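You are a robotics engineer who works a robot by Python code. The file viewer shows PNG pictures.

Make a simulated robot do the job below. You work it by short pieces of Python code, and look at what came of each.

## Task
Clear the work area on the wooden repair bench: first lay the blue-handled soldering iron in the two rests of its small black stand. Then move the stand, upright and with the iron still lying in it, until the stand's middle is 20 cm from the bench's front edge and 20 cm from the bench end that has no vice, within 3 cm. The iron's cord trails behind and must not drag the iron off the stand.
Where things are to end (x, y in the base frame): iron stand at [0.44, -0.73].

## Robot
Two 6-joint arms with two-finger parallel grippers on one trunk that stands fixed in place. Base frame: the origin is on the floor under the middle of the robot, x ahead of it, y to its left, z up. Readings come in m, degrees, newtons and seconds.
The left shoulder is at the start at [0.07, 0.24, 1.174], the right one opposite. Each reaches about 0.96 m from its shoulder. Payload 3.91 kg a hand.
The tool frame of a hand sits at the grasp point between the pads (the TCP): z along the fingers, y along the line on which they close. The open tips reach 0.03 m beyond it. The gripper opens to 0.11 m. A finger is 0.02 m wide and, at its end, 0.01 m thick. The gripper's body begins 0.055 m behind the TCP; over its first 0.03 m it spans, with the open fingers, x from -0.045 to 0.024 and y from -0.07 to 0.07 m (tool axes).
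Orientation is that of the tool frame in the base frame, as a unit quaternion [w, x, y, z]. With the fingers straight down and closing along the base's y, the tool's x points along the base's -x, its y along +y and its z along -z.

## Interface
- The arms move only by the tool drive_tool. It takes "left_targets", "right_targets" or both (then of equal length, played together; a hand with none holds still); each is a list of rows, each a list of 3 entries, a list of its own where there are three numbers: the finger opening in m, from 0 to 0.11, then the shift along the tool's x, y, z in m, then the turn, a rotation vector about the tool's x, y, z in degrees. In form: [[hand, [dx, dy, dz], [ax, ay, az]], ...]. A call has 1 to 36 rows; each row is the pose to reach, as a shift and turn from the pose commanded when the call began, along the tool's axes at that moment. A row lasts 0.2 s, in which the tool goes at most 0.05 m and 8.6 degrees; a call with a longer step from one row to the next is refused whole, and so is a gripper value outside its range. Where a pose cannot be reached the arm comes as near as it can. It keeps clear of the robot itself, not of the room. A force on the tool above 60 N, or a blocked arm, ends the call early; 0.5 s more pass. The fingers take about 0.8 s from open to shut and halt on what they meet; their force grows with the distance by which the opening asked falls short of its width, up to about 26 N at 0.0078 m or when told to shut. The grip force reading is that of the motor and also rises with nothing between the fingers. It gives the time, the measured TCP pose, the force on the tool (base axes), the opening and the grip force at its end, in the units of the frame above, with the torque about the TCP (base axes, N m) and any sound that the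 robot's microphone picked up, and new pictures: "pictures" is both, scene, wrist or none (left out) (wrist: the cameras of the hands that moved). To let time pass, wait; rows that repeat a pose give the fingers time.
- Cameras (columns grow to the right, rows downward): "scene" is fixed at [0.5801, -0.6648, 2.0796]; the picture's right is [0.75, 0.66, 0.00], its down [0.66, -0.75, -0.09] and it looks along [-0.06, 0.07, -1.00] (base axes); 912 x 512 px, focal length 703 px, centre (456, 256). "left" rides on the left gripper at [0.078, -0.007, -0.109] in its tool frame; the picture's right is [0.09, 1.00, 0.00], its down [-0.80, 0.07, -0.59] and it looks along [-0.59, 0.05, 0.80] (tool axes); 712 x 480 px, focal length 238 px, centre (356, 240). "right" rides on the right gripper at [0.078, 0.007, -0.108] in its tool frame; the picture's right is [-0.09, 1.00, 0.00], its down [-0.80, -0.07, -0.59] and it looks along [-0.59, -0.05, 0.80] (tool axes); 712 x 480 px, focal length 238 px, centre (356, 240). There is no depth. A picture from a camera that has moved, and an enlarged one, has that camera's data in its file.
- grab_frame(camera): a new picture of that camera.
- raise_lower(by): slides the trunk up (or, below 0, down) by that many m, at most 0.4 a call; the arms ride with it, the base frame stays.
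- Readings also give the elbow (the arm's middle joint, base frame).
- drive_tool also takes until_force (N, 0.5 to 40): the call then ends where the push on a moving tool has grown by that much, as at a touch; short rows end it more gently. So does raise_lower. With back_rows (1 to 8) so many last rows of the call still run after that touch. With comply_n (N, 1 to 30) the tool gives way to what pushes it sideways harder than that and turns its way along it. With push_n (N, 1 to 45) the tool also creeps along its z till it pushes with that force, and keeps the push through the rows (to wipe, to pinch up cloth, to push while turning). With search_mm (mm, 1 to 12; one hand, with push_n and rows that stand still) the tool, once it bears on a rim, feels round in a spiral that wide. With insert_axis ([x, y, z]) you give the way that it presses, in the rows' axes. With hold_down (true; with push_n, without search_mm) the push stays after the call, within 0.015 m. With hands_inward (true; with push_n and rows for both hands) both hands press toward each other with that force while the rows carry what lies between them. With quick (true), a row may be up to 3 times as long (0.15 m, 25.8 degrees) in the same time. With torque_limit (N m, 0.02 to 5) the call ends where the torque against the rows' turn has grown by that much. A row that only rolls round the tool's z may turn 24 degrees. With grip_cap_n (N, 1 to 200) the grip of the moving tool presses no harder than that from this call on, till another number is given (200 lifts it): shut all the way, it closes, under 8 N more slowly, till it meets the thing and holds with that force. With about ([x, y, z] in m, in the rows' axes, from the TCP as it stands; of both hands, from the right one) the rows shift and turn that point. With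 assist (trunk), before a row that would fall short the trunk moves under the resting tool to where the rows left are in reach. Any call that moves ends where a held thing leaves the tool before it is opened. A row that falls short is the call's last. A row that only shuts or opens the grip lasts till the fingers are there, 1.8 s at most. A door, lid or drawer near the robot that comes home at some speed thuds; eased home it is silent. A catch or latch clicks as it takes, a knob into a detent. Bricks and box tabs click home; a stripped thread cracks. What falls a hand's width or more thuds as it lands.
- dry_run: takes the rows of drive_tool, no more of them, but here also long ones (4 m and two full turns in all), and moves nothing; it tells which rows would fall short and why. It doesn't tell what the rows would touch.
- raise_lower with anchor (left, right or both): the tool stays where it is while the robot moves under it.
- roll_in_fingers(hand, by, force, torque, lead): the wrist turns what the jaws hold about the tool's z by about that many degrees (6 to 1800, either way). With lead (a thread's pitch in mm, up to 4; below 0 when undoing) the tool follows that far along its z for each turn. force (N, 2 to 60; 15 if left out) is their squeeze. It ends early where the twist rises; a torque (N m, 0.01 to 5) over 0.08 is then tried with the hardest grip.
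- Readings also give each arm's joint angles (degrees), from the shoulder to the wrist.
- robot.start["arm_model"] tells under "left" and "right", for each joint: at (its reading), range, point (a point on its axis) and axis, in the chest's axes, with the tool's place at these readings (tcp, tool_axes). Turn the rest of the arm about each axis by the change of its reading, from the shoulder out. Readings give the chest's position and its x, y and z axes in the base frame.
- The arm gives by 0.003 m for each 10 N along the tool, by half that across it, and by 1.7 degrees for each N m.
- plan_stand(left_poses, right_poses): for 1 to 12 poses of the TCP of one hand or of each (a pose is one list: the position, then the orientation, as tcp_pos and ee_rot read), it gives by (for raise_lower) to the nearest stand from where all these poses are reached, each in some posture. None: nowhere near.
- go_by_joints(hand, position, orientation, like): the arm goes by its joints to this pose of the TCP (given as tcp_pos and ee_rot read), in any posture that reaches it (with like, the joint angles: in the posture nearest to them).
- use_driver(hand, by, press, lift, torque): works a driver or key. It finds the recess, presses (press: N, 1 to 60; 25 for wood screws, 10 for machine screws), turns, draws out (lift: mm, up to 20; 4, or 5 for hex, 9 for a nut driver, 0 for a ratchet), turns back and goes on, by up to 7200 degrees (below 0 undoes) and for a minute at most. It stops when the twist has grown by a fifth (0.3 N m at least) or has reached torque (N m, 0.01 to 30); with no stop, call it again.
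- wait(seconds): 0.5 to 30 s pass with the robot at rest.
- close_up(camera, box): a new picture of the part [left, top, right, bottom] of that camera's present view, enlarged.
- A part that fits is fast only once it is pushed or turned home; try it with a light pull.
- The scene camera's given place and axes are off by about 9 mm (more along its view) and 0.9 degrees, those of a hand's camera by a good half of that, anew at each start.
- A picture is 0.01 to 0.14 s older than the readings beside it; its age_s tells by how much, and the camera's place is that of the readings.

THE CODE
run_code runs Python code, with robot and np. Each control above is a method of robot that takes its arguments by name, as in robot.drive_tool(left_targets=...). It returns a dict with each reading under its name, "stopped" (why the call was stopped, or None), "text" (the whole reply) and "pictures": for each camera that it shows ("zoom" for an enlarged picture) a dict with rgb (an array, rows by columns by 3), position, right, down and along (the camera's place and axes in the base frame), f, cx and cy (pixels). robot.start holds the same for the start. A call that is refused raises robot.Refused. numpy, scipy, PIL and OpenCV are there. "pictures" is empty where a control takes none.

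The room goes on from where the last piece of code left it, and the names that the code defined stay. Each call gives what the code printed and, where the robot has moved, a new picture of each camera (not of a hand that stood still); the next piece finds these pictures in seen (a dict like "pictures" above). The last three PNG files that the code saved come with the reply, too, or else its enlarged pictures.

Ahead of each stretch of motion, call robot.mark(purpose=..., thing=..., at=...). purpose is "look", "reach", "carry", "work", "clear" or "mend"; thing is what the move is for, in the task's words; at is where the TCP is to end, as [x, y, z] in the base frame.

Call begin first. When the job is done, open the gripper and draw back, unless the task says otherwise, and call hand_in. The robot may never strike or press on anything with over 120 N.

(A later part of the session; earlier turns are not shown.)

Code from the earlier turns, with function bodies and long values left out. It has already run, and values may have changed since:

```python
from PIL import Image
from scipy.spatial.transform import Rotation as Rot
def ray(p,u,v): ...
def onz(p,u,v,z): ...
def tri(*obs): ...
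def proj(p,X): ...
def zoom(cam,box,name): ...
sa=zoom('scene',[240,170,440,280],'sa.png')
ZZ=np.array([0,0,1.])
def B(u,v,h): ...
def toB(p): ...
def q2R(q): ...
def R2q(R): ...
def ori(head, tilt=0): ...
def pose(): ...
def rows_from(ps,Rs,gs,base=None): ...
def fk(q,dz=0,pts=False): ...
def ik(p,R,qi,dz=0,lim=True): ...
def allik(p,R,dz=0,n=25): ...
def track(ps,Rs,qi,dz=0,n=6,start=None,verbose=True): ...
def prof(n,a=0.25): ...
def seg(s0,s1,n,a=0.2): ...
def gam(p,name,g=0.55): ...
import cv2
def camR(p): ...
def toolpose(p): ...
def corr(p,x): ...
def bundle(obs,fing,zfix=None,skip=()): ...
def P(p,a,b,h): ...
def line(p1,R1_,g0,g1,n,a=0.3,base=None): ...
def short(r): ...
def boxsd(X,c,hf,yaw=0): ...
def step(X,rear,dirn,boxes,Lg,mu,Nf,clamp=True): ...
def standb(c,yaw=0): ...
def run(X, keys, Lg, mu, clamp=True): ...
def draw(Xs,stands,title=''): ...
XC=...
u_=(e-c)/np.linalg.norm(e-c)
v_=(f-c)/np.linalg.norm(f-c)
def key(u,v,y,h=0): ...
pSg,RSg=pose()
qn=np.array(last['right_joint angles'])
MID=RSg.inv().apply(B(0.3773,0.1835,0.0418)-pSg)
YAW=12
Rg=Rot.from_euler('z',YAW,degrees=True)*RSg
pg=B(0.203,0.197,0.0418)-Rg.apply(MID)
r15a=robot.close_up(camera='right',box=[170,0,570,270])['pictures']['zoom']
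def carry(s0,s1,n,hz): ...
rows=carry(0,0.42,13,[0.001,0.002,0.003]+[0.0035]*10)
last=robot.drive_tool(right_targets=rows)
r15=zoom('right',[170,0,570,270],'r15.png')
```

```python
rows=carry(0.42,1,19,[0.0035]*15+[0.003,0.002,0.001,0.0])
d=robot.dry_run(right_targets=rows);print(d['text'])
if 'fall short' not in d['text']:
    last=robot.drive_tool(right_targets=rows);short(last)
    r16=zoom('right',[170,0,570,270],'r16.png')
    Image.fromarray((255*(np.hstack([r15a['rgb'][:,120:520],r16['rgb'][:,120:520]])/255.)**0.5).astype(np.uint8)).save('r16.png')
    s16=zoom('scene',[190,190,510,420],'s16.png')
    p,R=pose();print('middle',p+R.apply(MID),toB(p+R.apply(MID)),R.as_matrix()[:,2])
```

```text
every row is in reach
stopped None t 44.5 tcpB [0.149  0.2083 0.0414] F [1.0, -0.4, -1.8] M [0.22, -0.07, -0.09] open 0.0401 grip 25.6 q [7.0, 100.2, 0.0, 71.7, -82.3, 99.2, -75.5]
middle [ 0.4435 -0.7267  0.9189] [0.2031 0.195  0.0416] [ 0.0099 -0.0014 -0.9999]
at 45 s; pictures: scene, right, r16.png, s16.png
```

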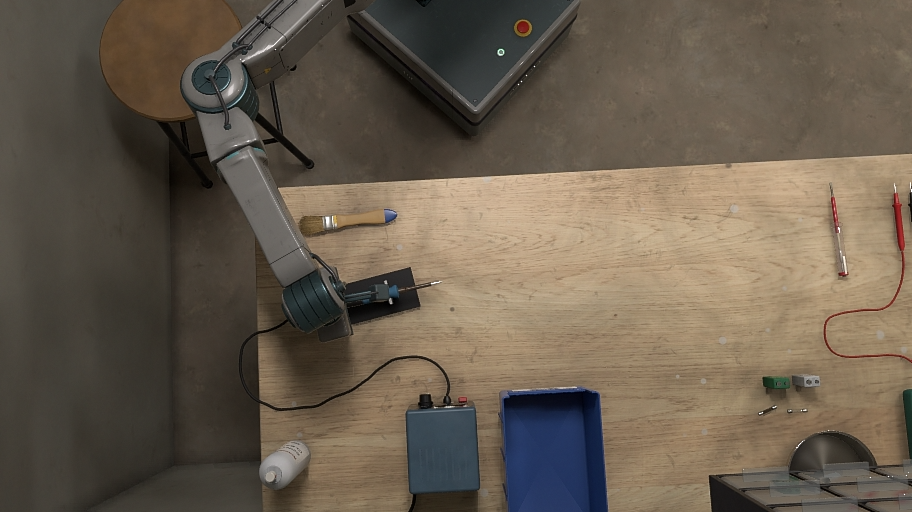

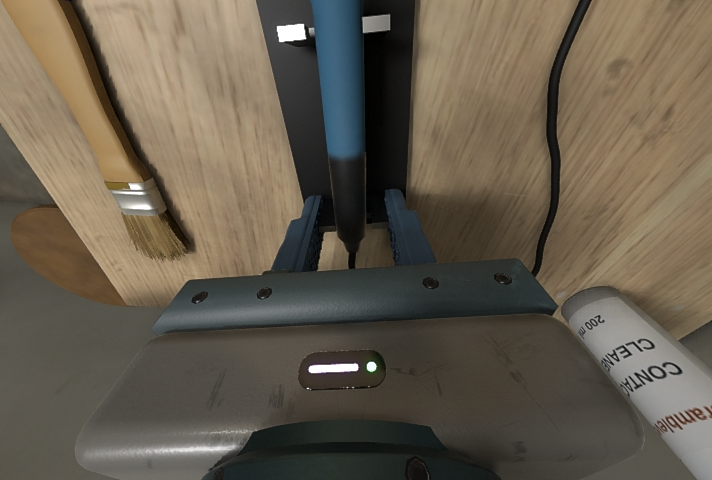

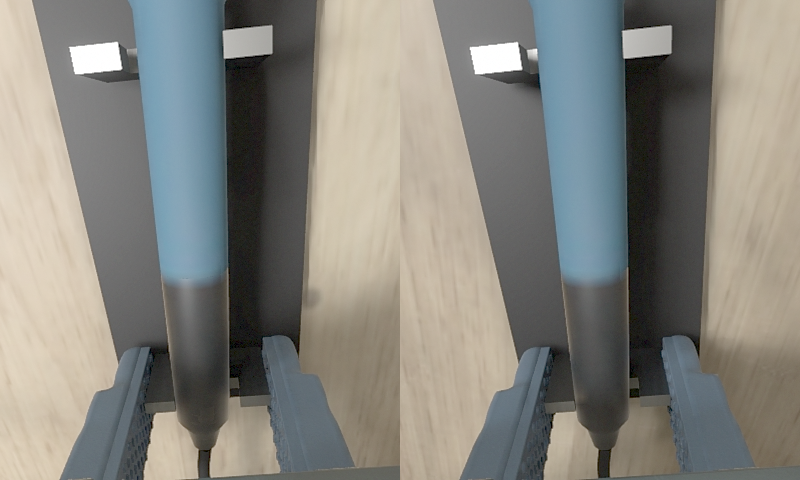

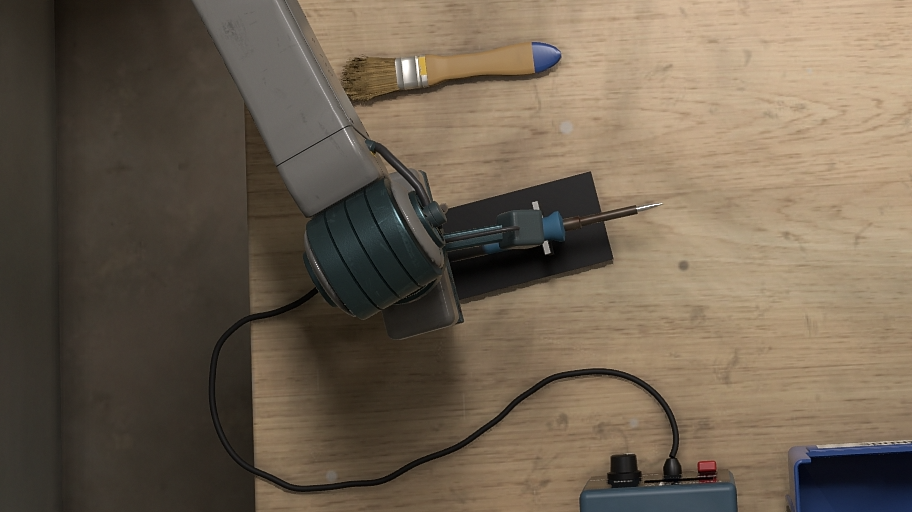

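```python
p,R=pose();pEnd=B(0.25,0.08,0.20)
robot.mark(purpose='clear',thing='iron stand',at=[float(a) for a in pEnd])
last=robot.drive_tool(right_targets=[[0.028,[0,0,0.0007],[0,0,0]],[0.046,[0,0,0.0007],[0,0,0]],[0.07,[0,0,0.0007],[0,0,0]]]);short(last)
p,R=pose();c1=p+ZZ*0.11;c2=(p+pEnd)/2;c2[2]=pEnd[2]
ss=prof(13,0.35);ps=[(1-s)**3*p+3*s*(1-s)**2*c1+3*s*s*(1-s)*c2+s**3*pEnd for s in ss]
rows=rows_from(ps,[R]*13,[min(0.11,0.07+0.08*s) for s in ss])
d=robot.dry_run(right_targets=rows);print(d['text'])
if 'fall short' not in d['text'] and last['right_opening']>0.06:
    last=robot.drive_tool(right_targets=rows);short(last)
    s17=zoom('scene',[305,250,455,335],'s17.png');gam(s17,'s17.png',0.7)
    Rf=robot.grab_frame(camera='right')['pictures']['right'];c=proj(Rf,B(0.21,0.195,0.02));print(c)
    r17=zoom('right',[int(c[0]-90),int(c[1]-90),int(c[0]+90),int(c[1]+40)],'r17.png');gam(r17,'r17.png')
```

```text
stopped None t 46.0 tcpB [0.15   0.209  0.0403] F [-1.4, 0.2, 0.8] M [-0.01, -0.01, 0.0] open 0.0699 grip 0.1 q [7.4, 99.8, 0.0, 71.9, -83.0, 99.4, -75.7]
every row is in reach
stopped None t 49.2 tcpB [0.2491 0.0799 0.2011] F [0.4, -0.1, -0.3] M [0.01, 0.01, 0.01] open 0.1097 grip 0.1 q [12.7, 120.5, 0.0, 90.0, -59.8, 102.1, -57.6]
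[436.0045 190.1269]
at 49 s; pictures: scene, right, s17.png, r17.png
```

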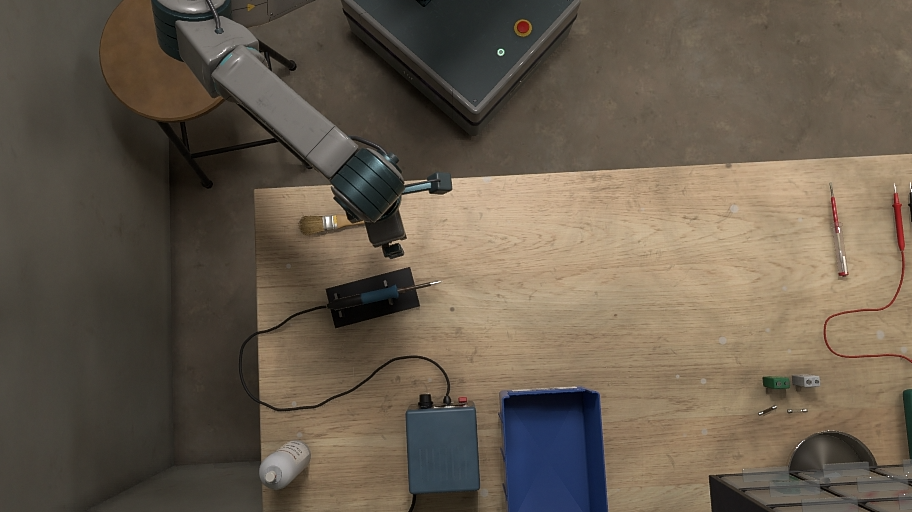

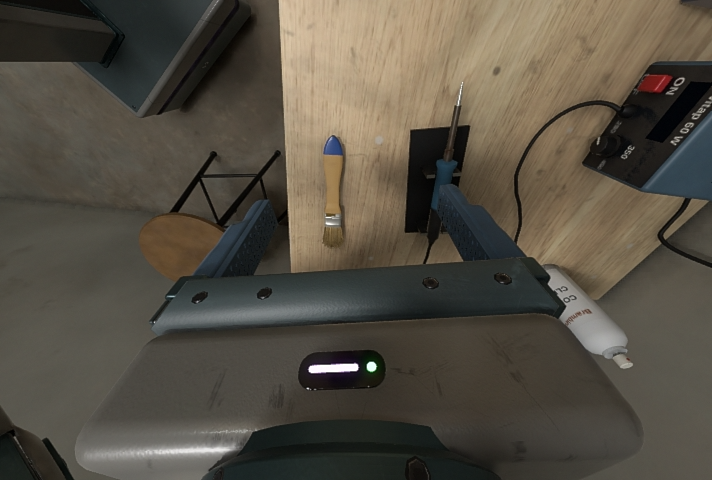

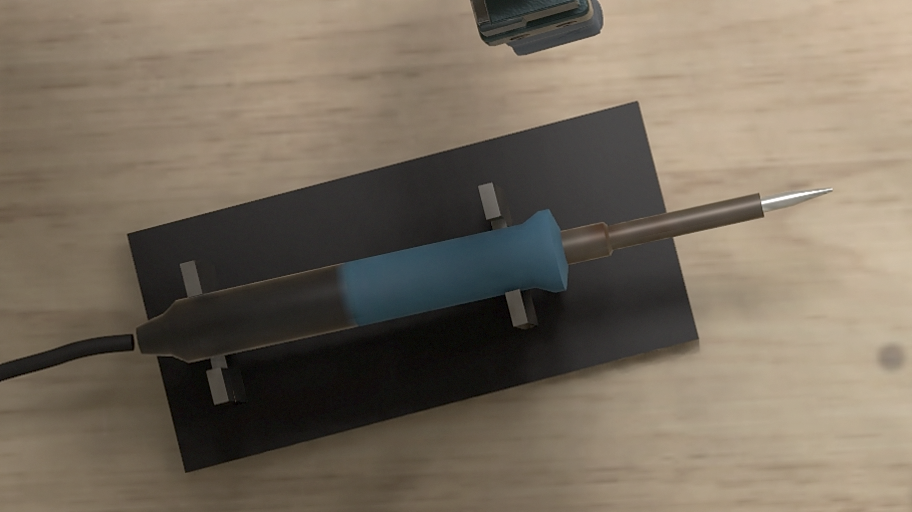

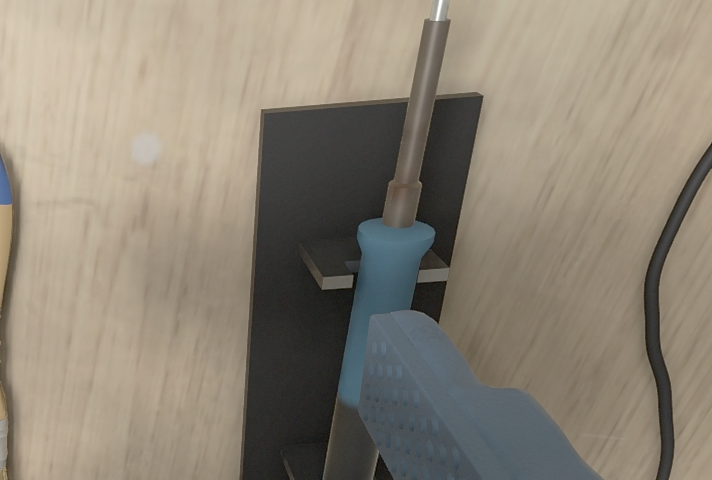

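```python
m=np.mean([P(s17,a,b,0.006) for a,b in [(128,234),(637,101),(699,338),(185,472)]],0)
c=P(sa,63,93,0);print('base',B(*m),'from end',(m-c)@u_,'from front',(m-c)@v_)
print('iron barrel end',toB(tri((corr(s17,XC),761,205),(corr(r17,XC),438,21))[0]))
A=robot.close_up(camera='scene',box=[220,250,460,420])['pictures']['zoom']['rgb']
last=robot.wait(seconds=2)
Bq=robot.close_up(camera='scene',box=[220,250,460,420])['pictures']['zoom']['rgb']
df=np.abs(cv2.GaussianBlur(A.mean(2)-Bq.mean(2),(0,0),1));print(df.max(),(df>20).sum())
Image.fromarray(Bq).save('fin.png')
```

```text
base [ 0.4464 -0.7277  0.8834] from end 0.19977015943213675 from front 0.19881320145777087
iron barrel end [0.3052 0.1799 0.0378]
42.41189107810542 108
at 51 s; pictures: scene, fin.png
```

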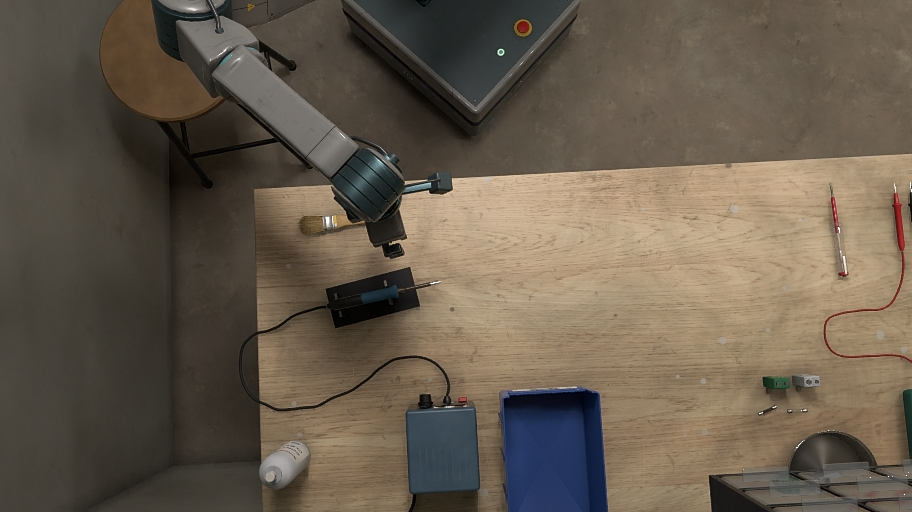

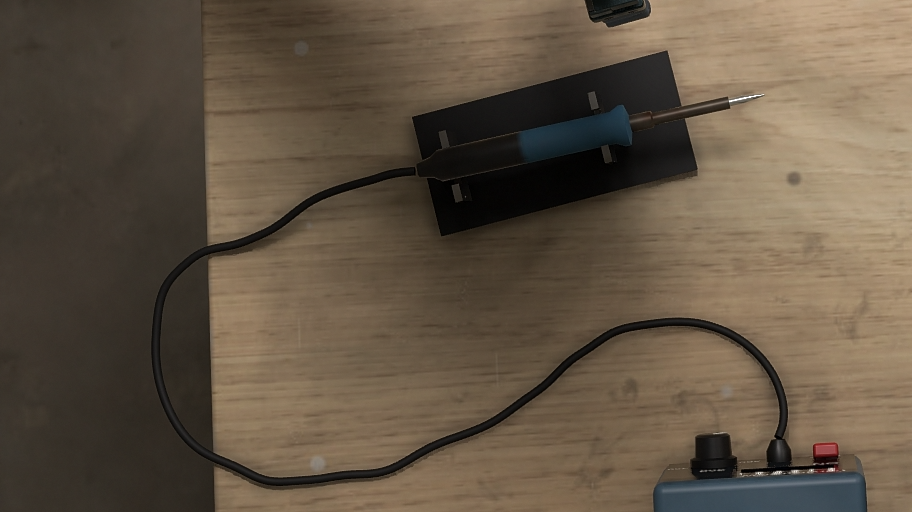

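```python
from scipy import ndimage as ndi
lab,n=ndi.label(ndi.binary_dilation(df>15,iterations=4));print(ndi.find_objects(lab))
s18=zoom('scene',[305,250,455,335],'s18.png');gam(s18,'s18.png',0.7)
Image.fromarray(np.clip(df*8,0,255).astype(np.uint8)).save('df.png')
```

```text
[(slice(0, 32, None), slice(579, 613, None)), (slice(0, 21, None), slice(632, 656, None))]
at 51 s; pictures: s18.png, df.png
```

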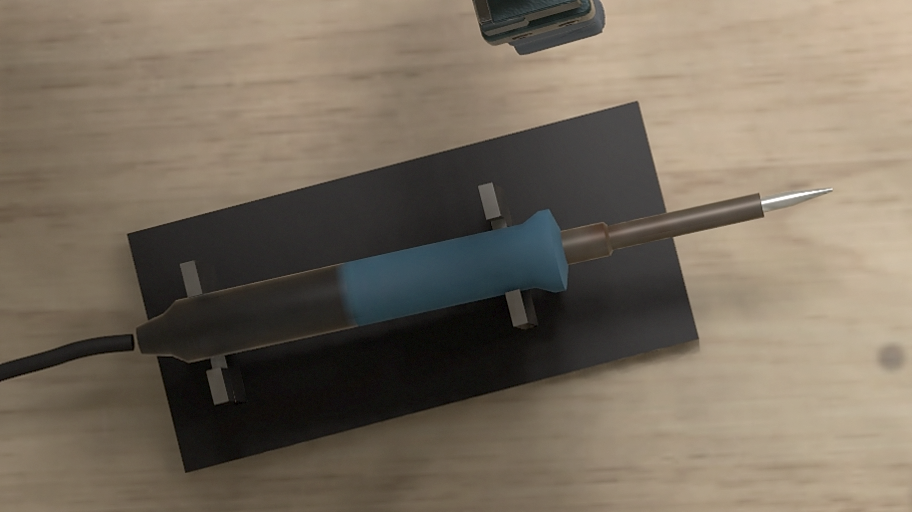

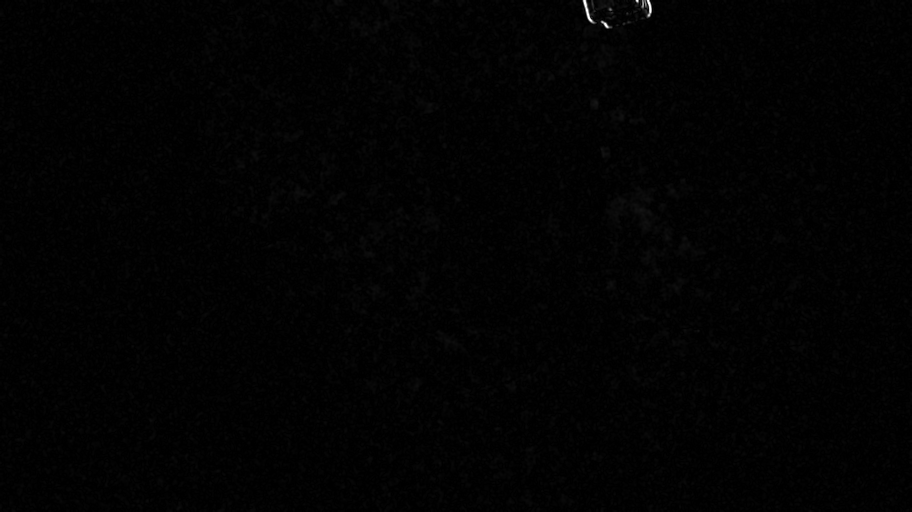

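Request:
hand_in()

```text
Handed in.
```

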